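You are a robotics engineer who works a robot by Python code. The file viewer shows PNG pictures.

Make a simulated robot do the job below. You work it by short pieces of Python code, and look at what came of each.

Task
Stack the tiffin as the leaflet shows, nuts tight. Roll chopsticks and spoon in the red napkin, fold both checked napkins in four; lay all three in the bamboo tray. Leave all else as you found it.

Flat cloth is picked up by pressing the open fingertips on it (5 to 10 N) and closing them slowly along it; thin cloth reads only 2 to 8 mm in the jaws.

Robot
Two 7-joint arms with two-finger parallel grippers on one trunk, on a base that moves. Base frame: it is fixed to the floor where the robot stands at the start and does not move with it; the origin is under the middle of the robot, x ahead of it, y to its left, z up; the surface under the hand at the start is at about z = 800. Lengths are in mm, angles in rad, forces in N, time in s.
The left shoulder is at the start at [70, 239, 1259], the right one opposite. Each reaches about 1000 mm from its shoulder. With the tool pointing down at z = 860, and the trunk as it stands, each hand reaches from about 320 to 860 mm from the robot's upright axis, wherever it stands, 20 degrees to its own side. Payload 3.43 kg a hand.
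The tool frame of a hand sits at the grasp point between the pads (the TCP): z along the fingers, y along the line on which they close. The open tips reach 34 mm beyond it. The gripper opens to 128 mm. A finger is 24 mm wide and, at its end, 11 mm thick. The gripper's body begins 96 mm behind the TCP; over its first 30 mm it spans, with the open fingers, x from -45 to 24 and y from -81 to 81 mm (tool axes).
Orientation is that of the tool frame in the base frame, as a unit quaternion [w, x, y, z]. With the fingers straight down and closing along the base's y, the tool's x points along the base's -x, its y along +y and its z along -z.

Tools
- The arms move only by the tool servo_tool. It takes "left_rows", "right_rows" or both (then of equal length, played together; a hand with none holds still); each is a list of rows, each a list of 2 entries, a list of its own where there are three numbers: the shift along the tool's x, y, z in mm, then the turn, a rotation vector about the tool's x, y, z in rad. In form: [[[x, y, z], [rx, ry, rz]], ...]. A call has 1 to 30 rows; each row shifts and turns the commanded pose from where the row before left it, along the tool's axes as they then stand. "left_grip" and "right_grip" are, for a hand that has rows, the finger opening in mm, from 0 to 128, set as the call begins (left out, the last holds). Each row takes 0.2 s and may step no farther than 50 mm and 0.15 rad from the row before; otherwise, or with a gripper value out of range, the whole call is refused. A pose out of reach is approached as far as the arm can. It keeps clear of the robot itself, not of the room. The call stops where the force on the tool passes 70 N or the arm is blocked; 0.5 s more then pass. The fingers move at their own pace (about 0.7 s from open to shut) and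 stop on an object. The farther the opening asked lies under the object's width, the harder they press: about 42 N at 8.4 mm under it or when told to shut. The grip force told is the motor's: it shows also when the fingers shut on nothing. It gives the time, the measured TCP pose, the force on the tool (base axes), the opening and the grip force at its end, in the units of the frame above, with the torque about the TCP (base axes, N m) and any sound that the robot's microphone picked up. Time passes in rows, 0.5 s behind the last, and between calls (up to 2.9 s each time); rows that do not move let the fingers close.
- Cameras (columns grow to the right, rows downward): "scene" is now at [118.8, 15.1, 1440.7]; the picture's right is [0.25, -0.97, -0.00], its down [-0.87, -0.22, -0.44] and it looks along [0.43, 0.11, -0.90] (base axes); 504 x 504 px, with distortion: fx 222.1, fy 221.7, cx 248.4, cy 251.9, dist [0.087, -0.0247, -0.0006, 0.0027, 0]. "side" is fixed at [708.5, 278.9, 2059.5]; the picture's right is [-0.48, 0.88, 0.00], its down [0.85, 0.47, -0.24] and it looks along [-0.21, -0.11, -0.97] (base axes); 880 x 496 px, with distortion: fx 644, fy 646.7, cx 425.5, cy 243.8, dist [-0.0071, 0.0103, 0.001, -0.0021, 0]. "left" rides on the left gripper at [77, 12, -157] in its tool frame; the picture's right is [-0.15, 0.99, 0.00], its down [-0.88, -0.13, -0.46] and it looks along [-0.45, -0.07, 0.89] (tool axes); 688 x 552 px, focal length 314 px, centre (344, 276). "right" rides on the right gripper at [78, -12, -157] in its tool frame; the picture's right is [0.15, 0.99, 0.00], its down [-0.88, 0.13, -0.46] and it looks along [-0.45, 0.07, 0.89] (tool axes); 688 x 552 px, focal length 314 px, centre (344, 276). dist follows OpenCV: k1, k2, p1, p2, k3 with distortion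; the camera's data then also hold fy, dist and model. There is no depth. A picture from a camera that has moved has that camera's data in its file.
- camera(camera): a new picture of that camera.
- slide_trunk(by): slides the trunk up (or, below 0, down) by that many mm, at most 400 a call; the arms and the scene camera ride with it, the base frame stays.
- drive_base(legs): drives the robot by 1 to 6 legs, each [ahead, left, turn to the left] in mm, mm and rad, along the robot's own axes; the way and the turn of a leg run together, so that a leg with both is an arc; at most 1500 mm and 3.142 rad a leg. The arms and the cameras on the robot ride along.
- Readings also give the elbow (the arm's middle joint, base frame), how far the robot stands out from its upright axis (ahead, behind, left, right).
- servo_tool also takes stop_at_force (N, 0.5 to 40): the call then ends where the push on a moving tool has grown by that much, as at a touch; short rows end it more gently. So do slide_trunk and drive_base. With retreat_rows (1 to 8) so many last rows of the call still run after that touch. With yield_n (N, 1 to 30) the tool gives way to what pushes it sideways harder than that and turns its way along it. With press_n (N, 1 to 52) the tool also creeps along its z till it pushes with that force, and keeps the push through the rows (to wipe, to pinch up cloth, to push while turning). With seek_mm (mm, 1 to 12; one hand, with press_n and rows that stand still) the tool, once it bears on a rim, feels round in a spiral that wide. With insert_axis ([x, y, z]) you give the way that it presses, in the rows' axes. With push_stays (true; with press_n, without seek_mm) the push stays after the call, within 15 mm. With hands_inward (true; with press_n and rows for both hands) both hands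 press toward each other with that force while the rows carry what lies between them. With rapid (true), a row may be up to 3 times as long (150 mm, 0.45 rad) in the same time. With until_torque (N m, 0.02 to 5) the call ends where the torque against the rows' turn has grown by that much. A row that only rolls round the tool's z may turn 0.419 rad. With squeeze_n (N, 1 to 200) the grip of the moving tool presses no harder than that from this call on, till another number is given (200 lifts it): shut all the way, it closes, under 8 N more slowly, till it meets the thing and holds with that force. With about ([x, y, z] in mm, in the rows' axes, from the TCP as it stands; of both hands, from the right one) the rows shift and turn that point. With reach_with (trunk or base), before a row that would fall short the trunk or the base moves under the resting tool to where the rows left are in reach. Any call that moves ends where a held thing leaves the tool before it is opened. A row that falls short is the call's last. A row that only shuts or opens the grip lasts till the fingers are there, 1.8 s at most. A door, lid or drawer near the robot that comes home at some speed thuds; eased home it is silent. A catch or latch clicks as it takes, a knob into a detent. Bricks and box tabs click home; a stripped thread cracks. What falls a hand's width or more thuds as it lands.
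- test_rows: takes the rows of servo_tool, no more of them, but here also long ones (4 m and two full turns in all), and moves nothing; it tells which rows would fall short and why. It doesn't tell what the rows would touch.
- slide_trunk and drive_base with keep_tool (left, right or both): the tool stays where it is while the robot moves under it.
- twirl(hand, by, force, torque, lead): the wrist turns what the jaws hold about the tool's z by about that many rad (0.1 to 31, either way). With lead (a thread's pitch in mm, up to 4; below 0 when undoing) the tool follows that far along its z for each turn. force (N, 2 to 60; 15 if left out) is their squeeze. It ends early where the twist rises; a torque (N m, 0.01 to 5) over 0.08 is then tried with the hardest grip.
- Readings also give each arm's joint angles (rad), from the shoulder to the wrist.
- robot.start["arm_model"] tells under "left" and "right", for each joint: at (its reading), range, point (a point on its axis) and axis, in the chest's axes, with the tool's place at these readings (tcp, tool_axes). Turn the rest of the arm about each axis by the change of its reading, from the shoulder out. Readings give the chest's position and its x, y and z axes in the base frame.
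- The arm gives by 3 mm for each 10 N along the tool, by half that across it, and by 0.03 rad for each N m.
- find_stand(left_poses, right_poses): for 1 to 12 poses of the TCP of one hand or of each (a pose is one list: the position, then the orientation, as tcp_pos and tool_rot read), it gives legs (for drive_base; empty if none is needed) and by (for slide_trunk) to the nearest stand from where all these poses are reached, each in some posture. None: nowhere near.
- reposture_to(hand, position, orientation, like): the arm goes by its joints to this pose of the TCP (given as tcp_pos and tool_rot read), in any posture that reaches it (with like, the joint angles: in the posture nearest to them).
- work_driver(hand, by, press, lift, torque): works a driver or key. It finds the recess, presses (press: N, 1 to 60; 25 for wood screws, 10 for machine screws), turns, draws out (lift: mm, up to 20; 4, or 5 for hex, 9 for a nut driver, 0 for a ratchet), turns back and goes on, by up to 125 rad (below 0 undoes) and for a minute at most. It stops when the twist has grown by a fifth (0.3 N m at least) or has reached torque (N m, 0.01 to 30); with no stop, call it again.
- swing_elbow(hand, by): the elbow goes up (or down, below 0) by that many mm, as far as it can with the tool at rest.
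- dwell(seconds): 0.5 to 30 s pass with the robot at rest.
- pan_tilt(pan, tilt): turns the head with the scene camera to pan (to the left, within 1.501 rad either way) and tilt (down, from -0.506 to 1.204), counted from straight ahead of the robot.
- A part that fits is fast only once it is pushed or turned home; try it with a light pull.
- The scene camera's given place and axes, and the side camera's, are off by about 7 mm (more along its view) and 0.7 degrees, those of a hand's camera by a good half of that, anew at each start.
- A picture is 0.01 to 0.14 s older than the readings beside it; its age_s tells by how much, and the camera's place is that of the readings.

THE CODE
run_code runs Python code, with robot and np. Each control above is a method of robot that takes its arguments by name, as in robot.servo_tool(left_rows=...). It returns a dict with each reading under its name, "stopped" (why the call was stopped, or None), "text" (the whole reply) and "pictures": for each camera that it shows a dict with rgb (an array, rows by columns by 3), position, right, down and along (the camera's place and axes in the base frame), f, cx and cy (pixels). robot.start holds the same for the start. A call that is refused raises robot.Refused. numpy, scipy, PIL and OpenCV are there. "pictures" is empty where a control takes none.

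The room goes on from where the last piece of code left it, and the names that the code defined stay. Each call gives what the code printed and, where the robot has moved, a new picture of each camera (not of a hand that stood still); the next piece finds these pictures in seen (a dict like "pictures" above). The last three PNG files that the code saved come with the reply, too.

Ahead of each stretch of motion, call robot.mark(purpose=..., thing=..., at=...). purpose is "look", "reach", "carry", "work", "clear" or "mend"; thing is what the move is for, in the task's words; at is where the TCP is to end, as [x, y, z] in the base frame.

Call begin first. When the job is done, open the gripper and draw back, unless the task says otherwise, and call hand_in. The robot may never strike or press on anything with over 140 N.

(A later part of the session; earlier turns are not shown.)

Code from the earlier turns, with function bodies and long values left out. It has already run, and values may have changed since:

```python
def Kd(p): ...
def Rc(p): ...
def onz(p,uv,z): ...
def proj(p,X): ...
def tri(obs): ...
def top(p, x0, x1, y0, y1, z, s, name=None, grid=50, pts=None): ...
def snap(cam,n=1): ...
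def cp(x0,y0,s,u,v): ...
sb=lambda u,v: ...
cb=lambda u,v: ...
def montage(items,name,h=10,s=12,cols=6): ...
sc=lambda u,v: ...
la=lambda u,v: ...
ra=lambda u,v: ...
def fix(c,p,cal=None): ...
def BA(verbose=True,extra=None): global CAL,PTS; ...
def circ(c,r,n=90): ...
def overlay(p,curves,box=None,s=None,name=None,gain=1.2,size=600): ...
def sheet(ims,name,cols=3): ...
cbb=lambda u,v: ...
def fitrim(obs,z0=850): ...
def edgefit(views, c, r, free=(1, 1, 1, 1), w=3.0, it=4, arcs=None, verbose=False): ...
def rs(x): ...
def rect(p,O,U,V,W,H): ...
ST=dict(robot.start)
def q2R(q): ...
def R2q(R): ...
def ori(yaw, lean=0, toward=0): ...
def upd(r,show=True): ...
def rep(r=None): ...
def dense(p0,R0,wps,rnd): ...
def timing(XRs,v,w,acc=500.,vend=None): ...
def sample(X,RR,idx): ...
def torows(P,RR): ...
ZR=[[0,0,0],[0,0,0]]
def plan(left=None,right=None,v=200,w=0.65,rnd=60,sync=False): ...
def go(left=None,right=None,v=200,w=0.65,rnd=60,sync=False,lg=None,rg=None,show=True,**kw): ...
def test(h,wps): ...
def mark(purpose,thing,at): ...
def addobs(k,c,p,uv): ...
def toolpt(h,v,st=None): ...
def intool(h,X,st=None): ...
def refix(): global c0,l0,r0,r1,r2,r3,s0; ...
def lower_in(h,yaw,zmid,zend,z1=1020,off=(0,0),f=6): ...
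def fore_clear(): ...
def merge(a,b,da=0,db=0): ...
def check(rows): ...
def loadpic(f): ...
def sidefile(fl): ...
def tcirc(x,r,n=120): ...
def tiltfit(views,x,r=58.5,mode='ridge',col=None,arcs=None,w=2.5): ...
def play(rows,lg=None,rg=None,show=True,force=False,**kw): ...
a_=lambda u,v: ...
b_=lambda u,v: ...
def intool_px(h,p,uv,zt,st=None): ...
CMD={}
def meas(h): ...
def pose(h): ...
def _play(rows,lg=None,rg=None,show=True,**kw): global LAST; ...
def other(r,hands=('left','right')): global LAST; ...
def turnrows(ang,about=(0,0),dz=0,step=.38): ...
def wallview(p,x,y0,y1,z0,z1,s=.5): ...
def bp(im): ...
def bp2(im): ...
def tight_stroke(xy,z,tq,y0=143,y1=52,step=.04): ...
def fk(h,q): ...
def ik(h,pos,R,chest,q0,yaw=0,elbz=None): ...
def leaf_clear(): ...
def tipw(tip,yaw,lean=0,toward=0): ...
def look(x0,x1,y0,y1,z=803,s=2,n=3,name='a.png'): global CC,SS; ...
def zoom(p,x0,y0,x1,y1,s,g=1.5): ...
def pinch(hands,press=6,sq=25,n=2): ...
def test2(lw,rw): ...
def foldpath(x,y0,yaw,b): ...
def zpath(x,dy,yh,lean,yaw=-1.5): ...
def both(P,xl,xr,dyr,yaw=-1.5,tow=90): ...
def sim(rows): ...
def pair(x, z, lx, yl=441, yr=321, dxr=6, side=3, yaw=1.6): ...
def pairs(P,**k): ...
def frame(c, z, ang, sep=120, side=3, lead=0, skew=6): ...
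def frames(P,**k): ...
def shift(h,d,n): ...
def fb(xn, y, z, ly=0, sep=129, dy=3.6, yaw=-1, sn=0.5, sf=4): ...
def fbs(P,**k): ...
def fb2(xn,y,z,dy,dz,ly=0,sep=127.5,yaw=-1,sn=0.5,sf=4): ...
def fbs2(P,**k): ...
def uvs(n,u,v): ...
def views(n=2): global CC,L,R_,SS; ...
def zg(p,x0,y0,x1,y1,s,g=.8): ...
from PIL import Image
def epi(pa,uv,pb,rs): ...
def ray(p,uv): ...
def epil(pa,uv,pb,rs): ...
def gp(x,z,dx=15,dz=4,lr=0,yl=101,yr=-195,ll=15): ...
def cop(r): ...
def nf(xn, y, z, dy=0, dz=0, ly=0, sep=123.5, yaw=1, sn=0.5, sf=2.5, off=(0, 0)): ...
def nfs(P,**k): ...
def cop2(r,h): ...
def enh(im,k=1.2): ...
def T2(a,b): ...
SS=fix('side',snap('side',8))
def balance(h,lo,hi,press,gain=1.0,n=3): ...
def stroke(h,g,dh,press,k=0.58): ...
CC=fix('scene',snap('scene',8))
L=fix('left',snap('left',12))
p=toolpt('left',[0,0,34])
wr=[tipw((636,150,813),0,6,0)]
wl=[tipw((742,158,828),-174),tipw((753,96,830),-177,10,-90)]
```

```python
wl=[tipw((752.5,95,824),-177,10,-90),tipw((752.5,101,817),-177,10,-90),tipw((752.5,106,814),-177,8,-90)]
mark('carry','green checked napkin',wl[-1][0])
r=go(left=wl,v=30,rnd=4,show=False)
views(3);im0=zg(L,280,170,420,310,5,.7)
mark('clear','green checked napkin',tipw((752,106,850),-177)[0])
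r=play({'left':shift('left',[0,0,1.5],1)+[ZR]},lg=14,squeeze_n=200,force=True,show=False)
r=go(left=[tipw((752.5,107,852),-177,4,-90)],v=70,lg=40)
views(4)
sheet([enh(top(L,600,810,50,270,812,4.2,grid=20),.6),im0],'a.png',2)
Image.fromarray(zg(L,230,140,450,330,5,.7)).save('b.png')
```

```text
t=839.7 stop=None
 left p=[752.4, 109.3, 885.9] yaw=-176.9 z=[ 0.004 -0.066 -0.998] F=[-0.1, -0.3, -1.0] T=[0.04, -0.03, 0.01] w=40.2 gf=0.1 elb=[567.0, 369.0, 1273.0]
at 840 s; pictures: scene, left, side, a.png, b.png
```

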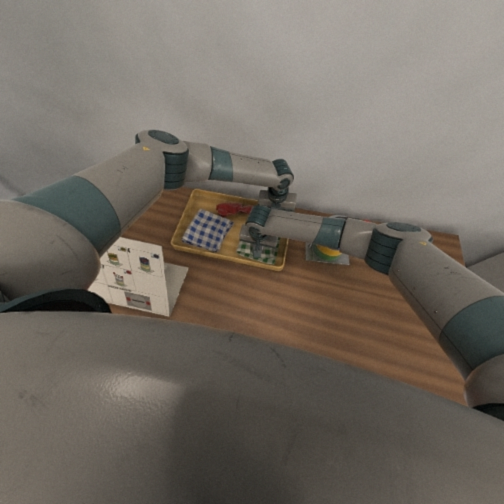

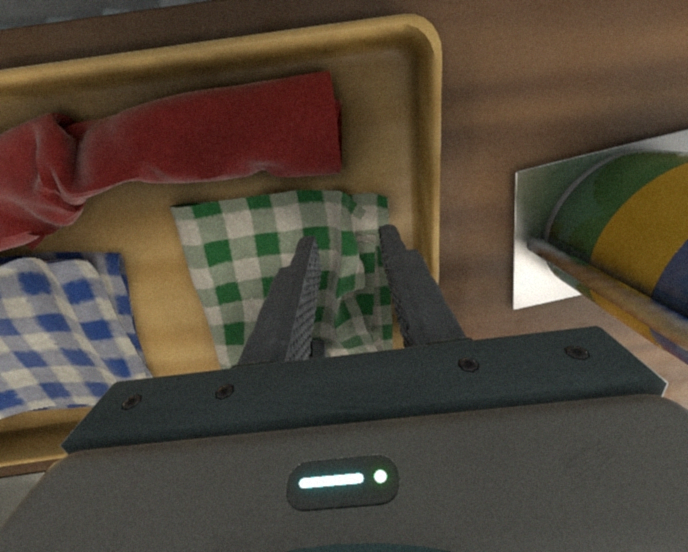

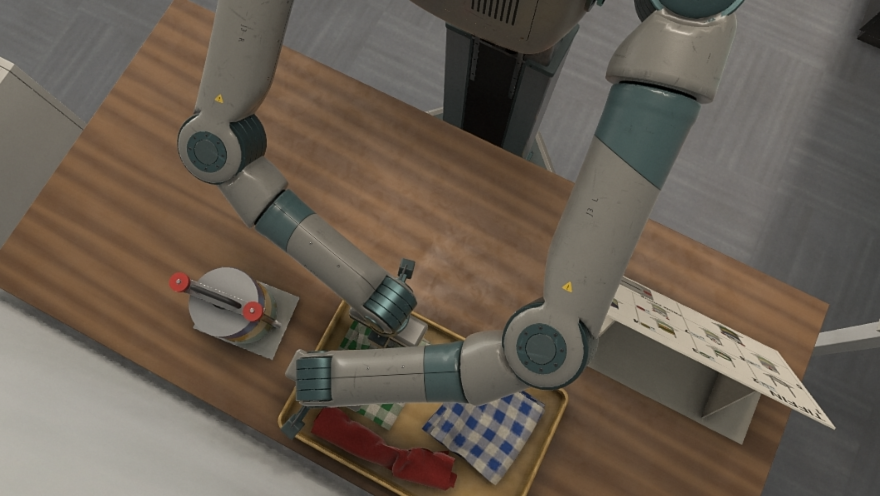

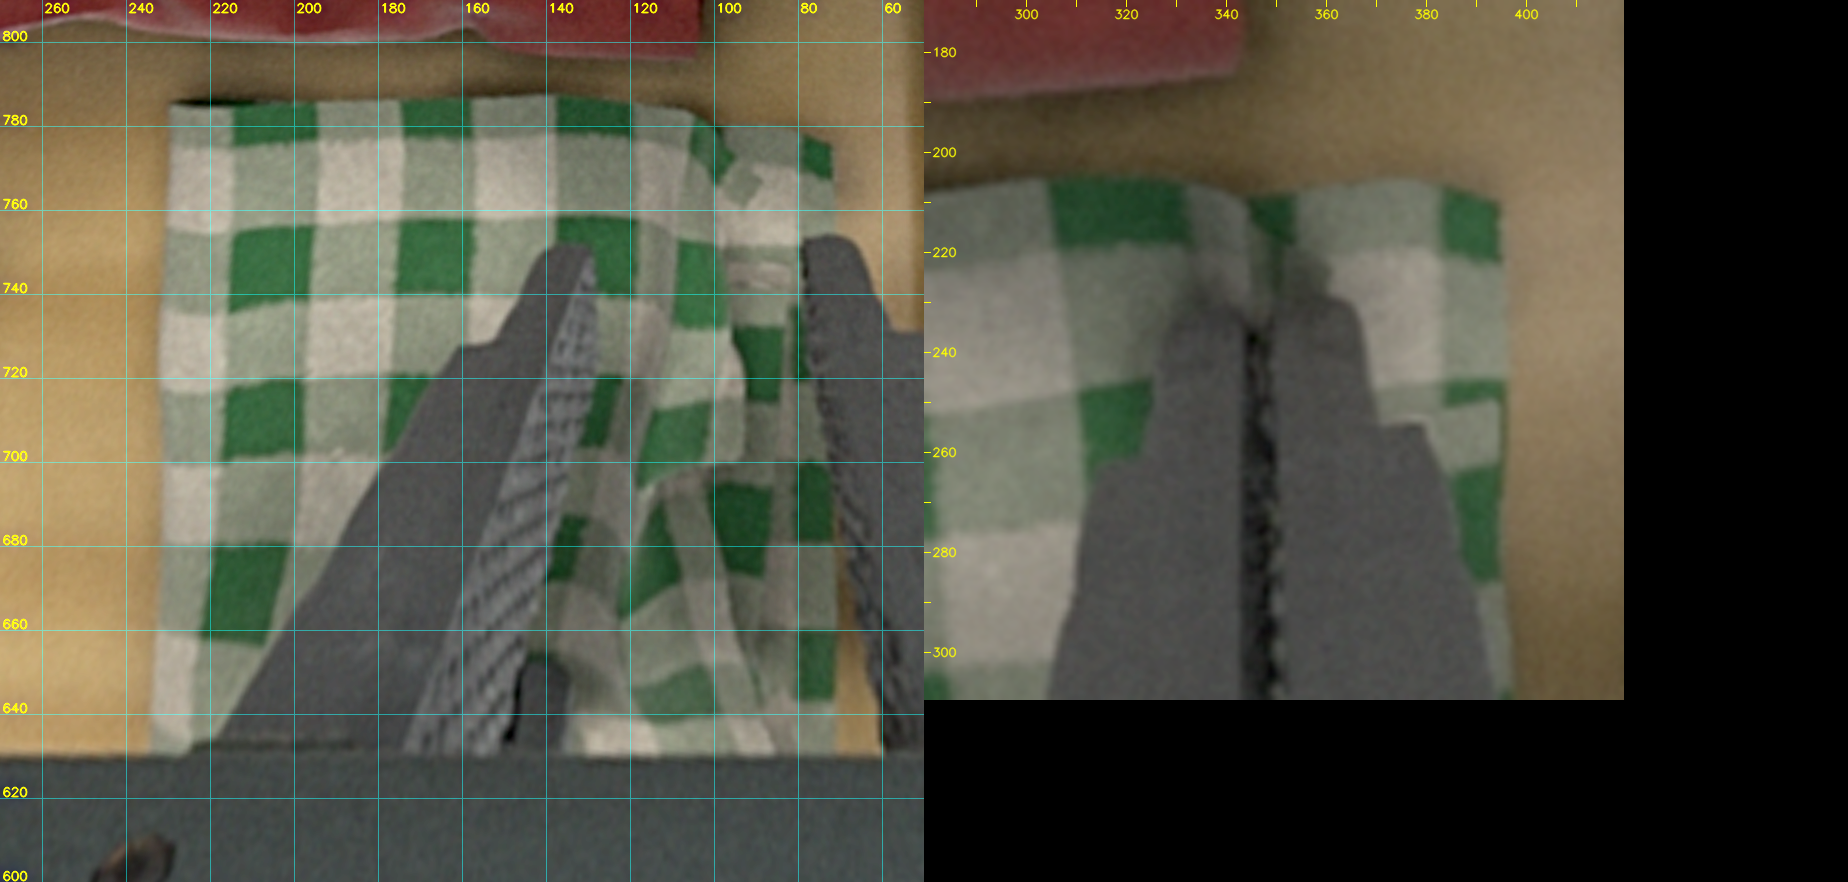

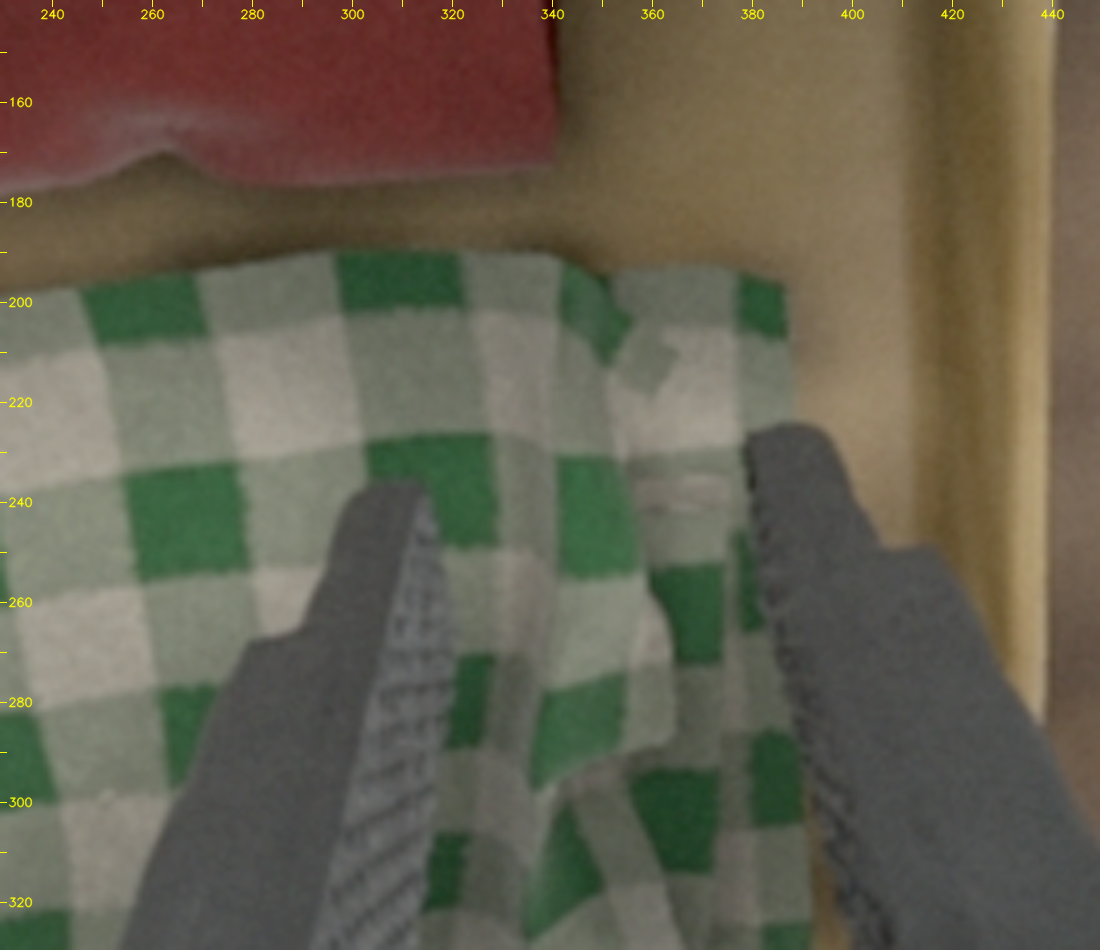

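```python
wr=[tipw((636,150,850),0,6,0),tipw((590,90,910),0),tipw((480,-130,1000),0)]
wl=[tipw((750,125,890),-175),tipw((700,200,960),-165),tipw((520,215,1030),-140)]
rr=plan(None,wr,v=200,rnd=30)['right'];ll=plan(wl,None,v=180,rnd=40)['left']
ll=[ZR]*2+ll
n=max(len(ll),len(rr));ll+=[ZR]*(n-len(ll));rr+=[ZR]*(n-len(rr))
mark('clear','green checked napkin',wl[-1][0])
r=play({'left':ll[:2],'right':rr[:2]},show=False) if False else None
r=play({'left':ll,'right':rr},lg=70,rg=16)
print(leaf_clear())
views(6)
sheet([enh(top(SS,550,900,20,520,810,2.6,grid=50),.5)],'a.png',1)
sheet([enh(top(SS,580,810,50,270,810,4,grid=20),.6),enh(top(CC,580,810,50,270,810,4,grid=20),.6)],'b.png',2)
```

```text
t=842.9 stop=None
 left p=[520.2, 215.2, 1064.5] yaw=-140.0 z=[ 0.  0. -1.] F=[-0.1, 0.4, -0.5] T=[-0.1, -0.01, 0.02] w=70.2 gf=0.1 elb=[527.0, 549.0, 1357.0]
 right p=[479.3, -130.9, 1031.3] yaw=-0.0 z=[ 0.  0. -1.] F=[0.4, 0.2, 0.0] T=[-0.03, 0.07, 0.0] w=15.8 gf=0.1 elb=[452.0, -467.0, 1299.0]
(270, 300)
at 843 s; pictures: scene, right, left, side, a.png, b.png
```

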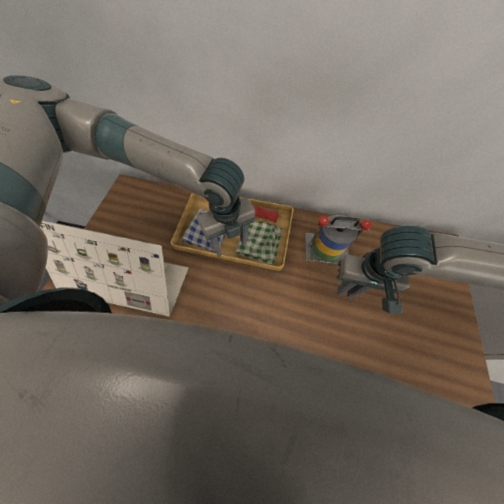

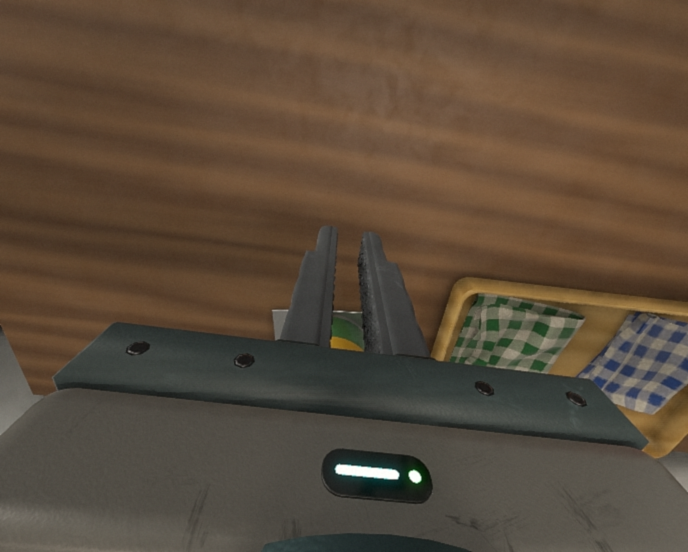

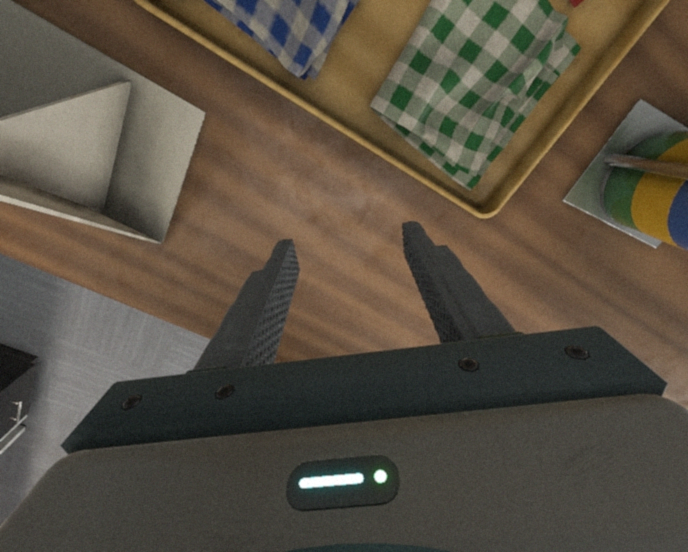

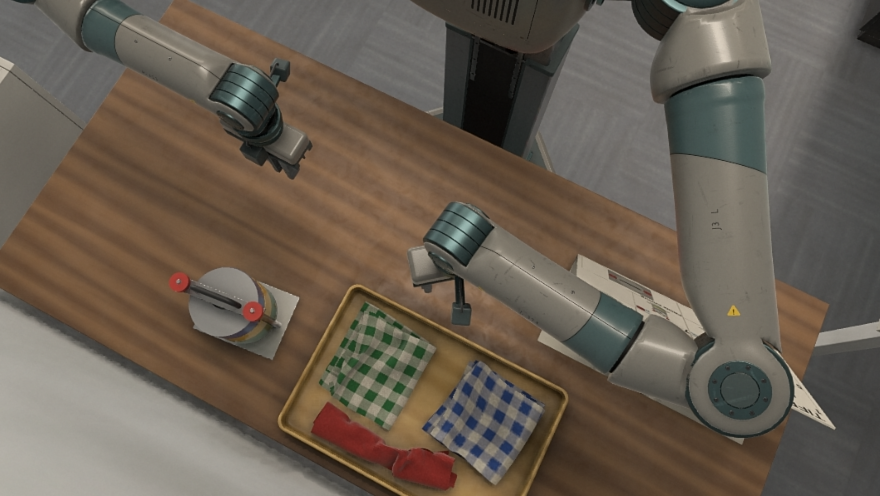

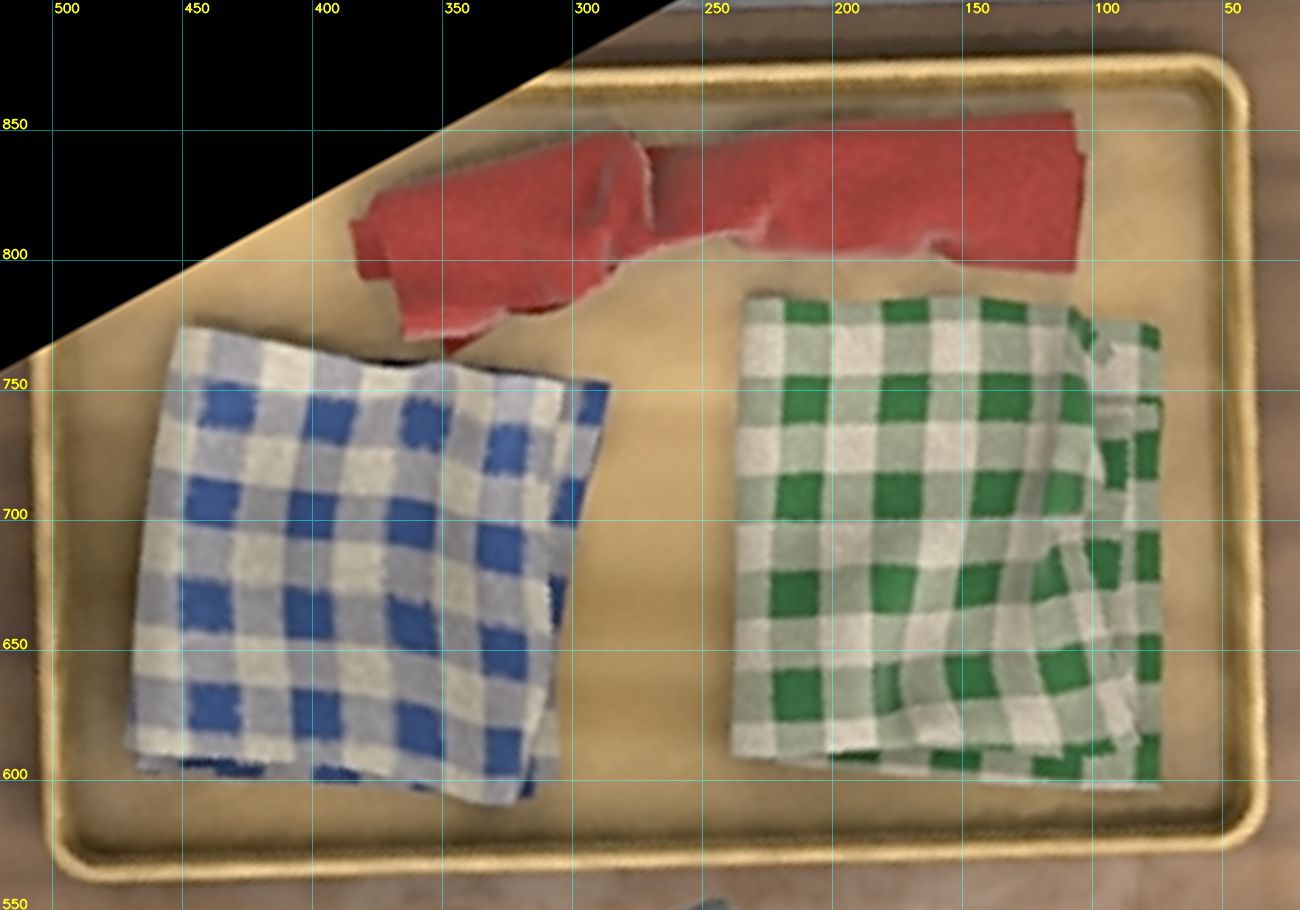

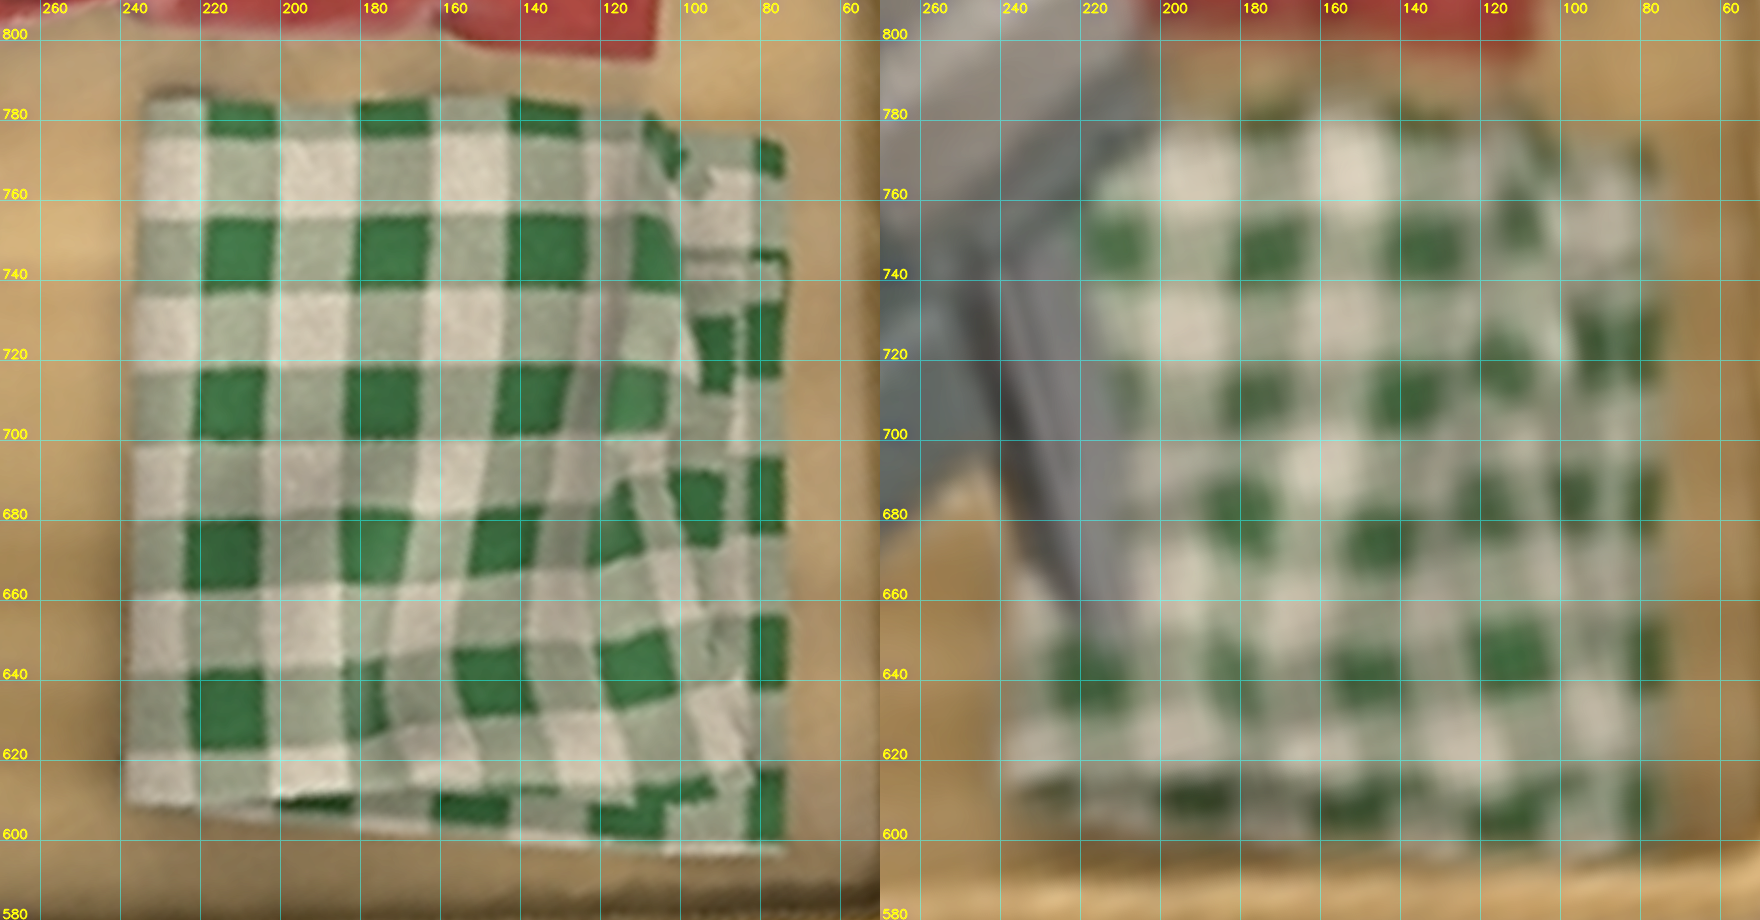

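```python
robot.mark(purpose="clear", thing="right gripper", at=[480,-130,1000])
r = robot.servo_tool(right_rows=[[[0,0,0],[0,0,0]]]*2, right_grip=70)
print(r["text"])
```

```text
clock: 843.9
left_tcp_pos: [520.1, 215.1, 1064.6]
left_tool_rot: [-0.001, 0.94, 0.342, 0.0]
left_ft_force: [-0.2, 0.3, -0.7]
left_mean force: [-0.1, 0.37, -0.73]
left_ft_torque: [-0.07, -0.05, 0.02]
left_grip_width: 70.2
left_grasp_force: 0.0
left_joint angles: [1.332, 0.648, -1.78, 2.306, 1.189, -1.443, -0.75]
left_elbow: [527.0, 549.0, 1357.0]
right_tcp_pos: [479.4, -131.3, 1031.6]
right_tool_rot: [-0.001, 0.0, 1.0, 0.0]
right_ft_force: [-0.1, -0.3, -0.3]
right_mean force: [0.27, -0.2, -0.16]
right_ft_torque: [0.05, -0.02, -0.02]
right_grip_width: 69.8
right_grasp_force: 0.0
right_joint angles: [1.061, 0.86, -1.625, 2.414, 1.019, -1.532, 1.583]
right_elbow: [452.0, -467.0, 1299.0]
right joints allow a turn about the tool's z of: [1.745, -4.887]
trunk travel left (down, up): [-929.0, 11.0]
robot x, y, heading: [112.1, 77.2, 0.007]
stands out: [500.0, 300.0, 550.0, 620.0]
chest position: [116.9, 72.2, 1448.8]
chest axes: [[0.9999, 0.0096, -0.0035], [-0.0096, 1.0, 0.0003], [0.0035, -0.0003, 1.0]]
head pan, tilt: [0.248, 1.108]
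at 844 s; pictures: scene, right, side
```

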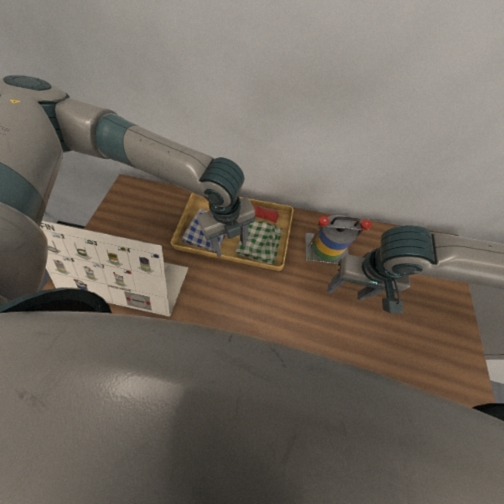

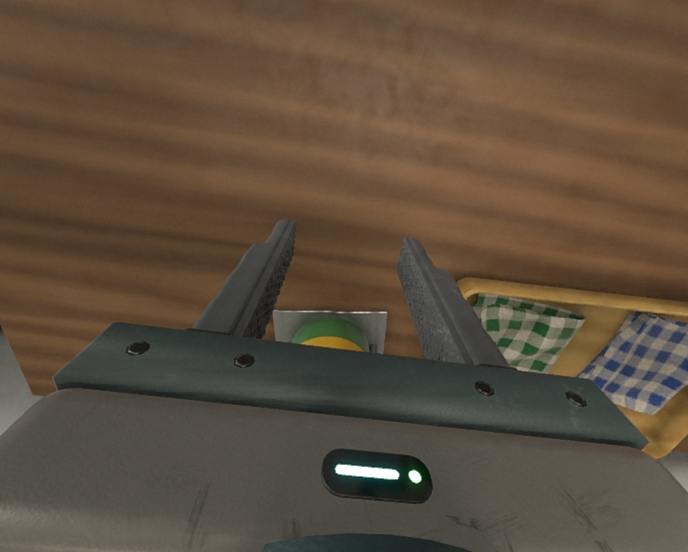

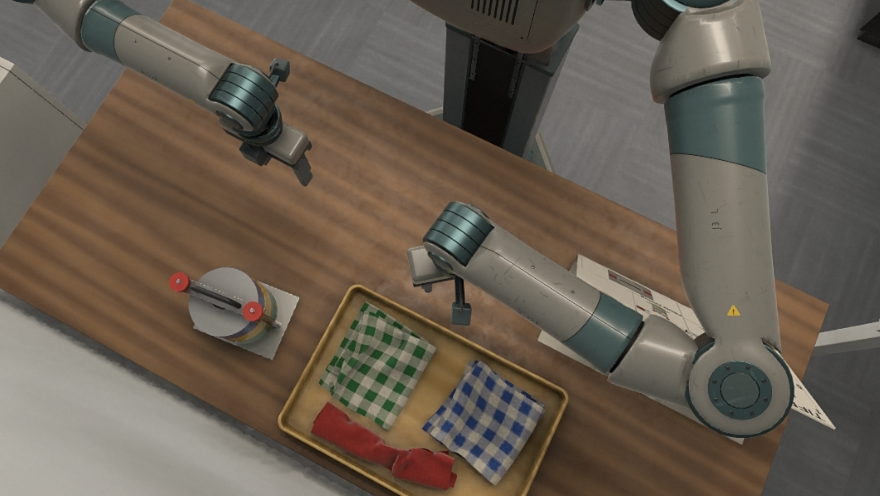

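Request:
hand_in()

```text
Handed in.
```

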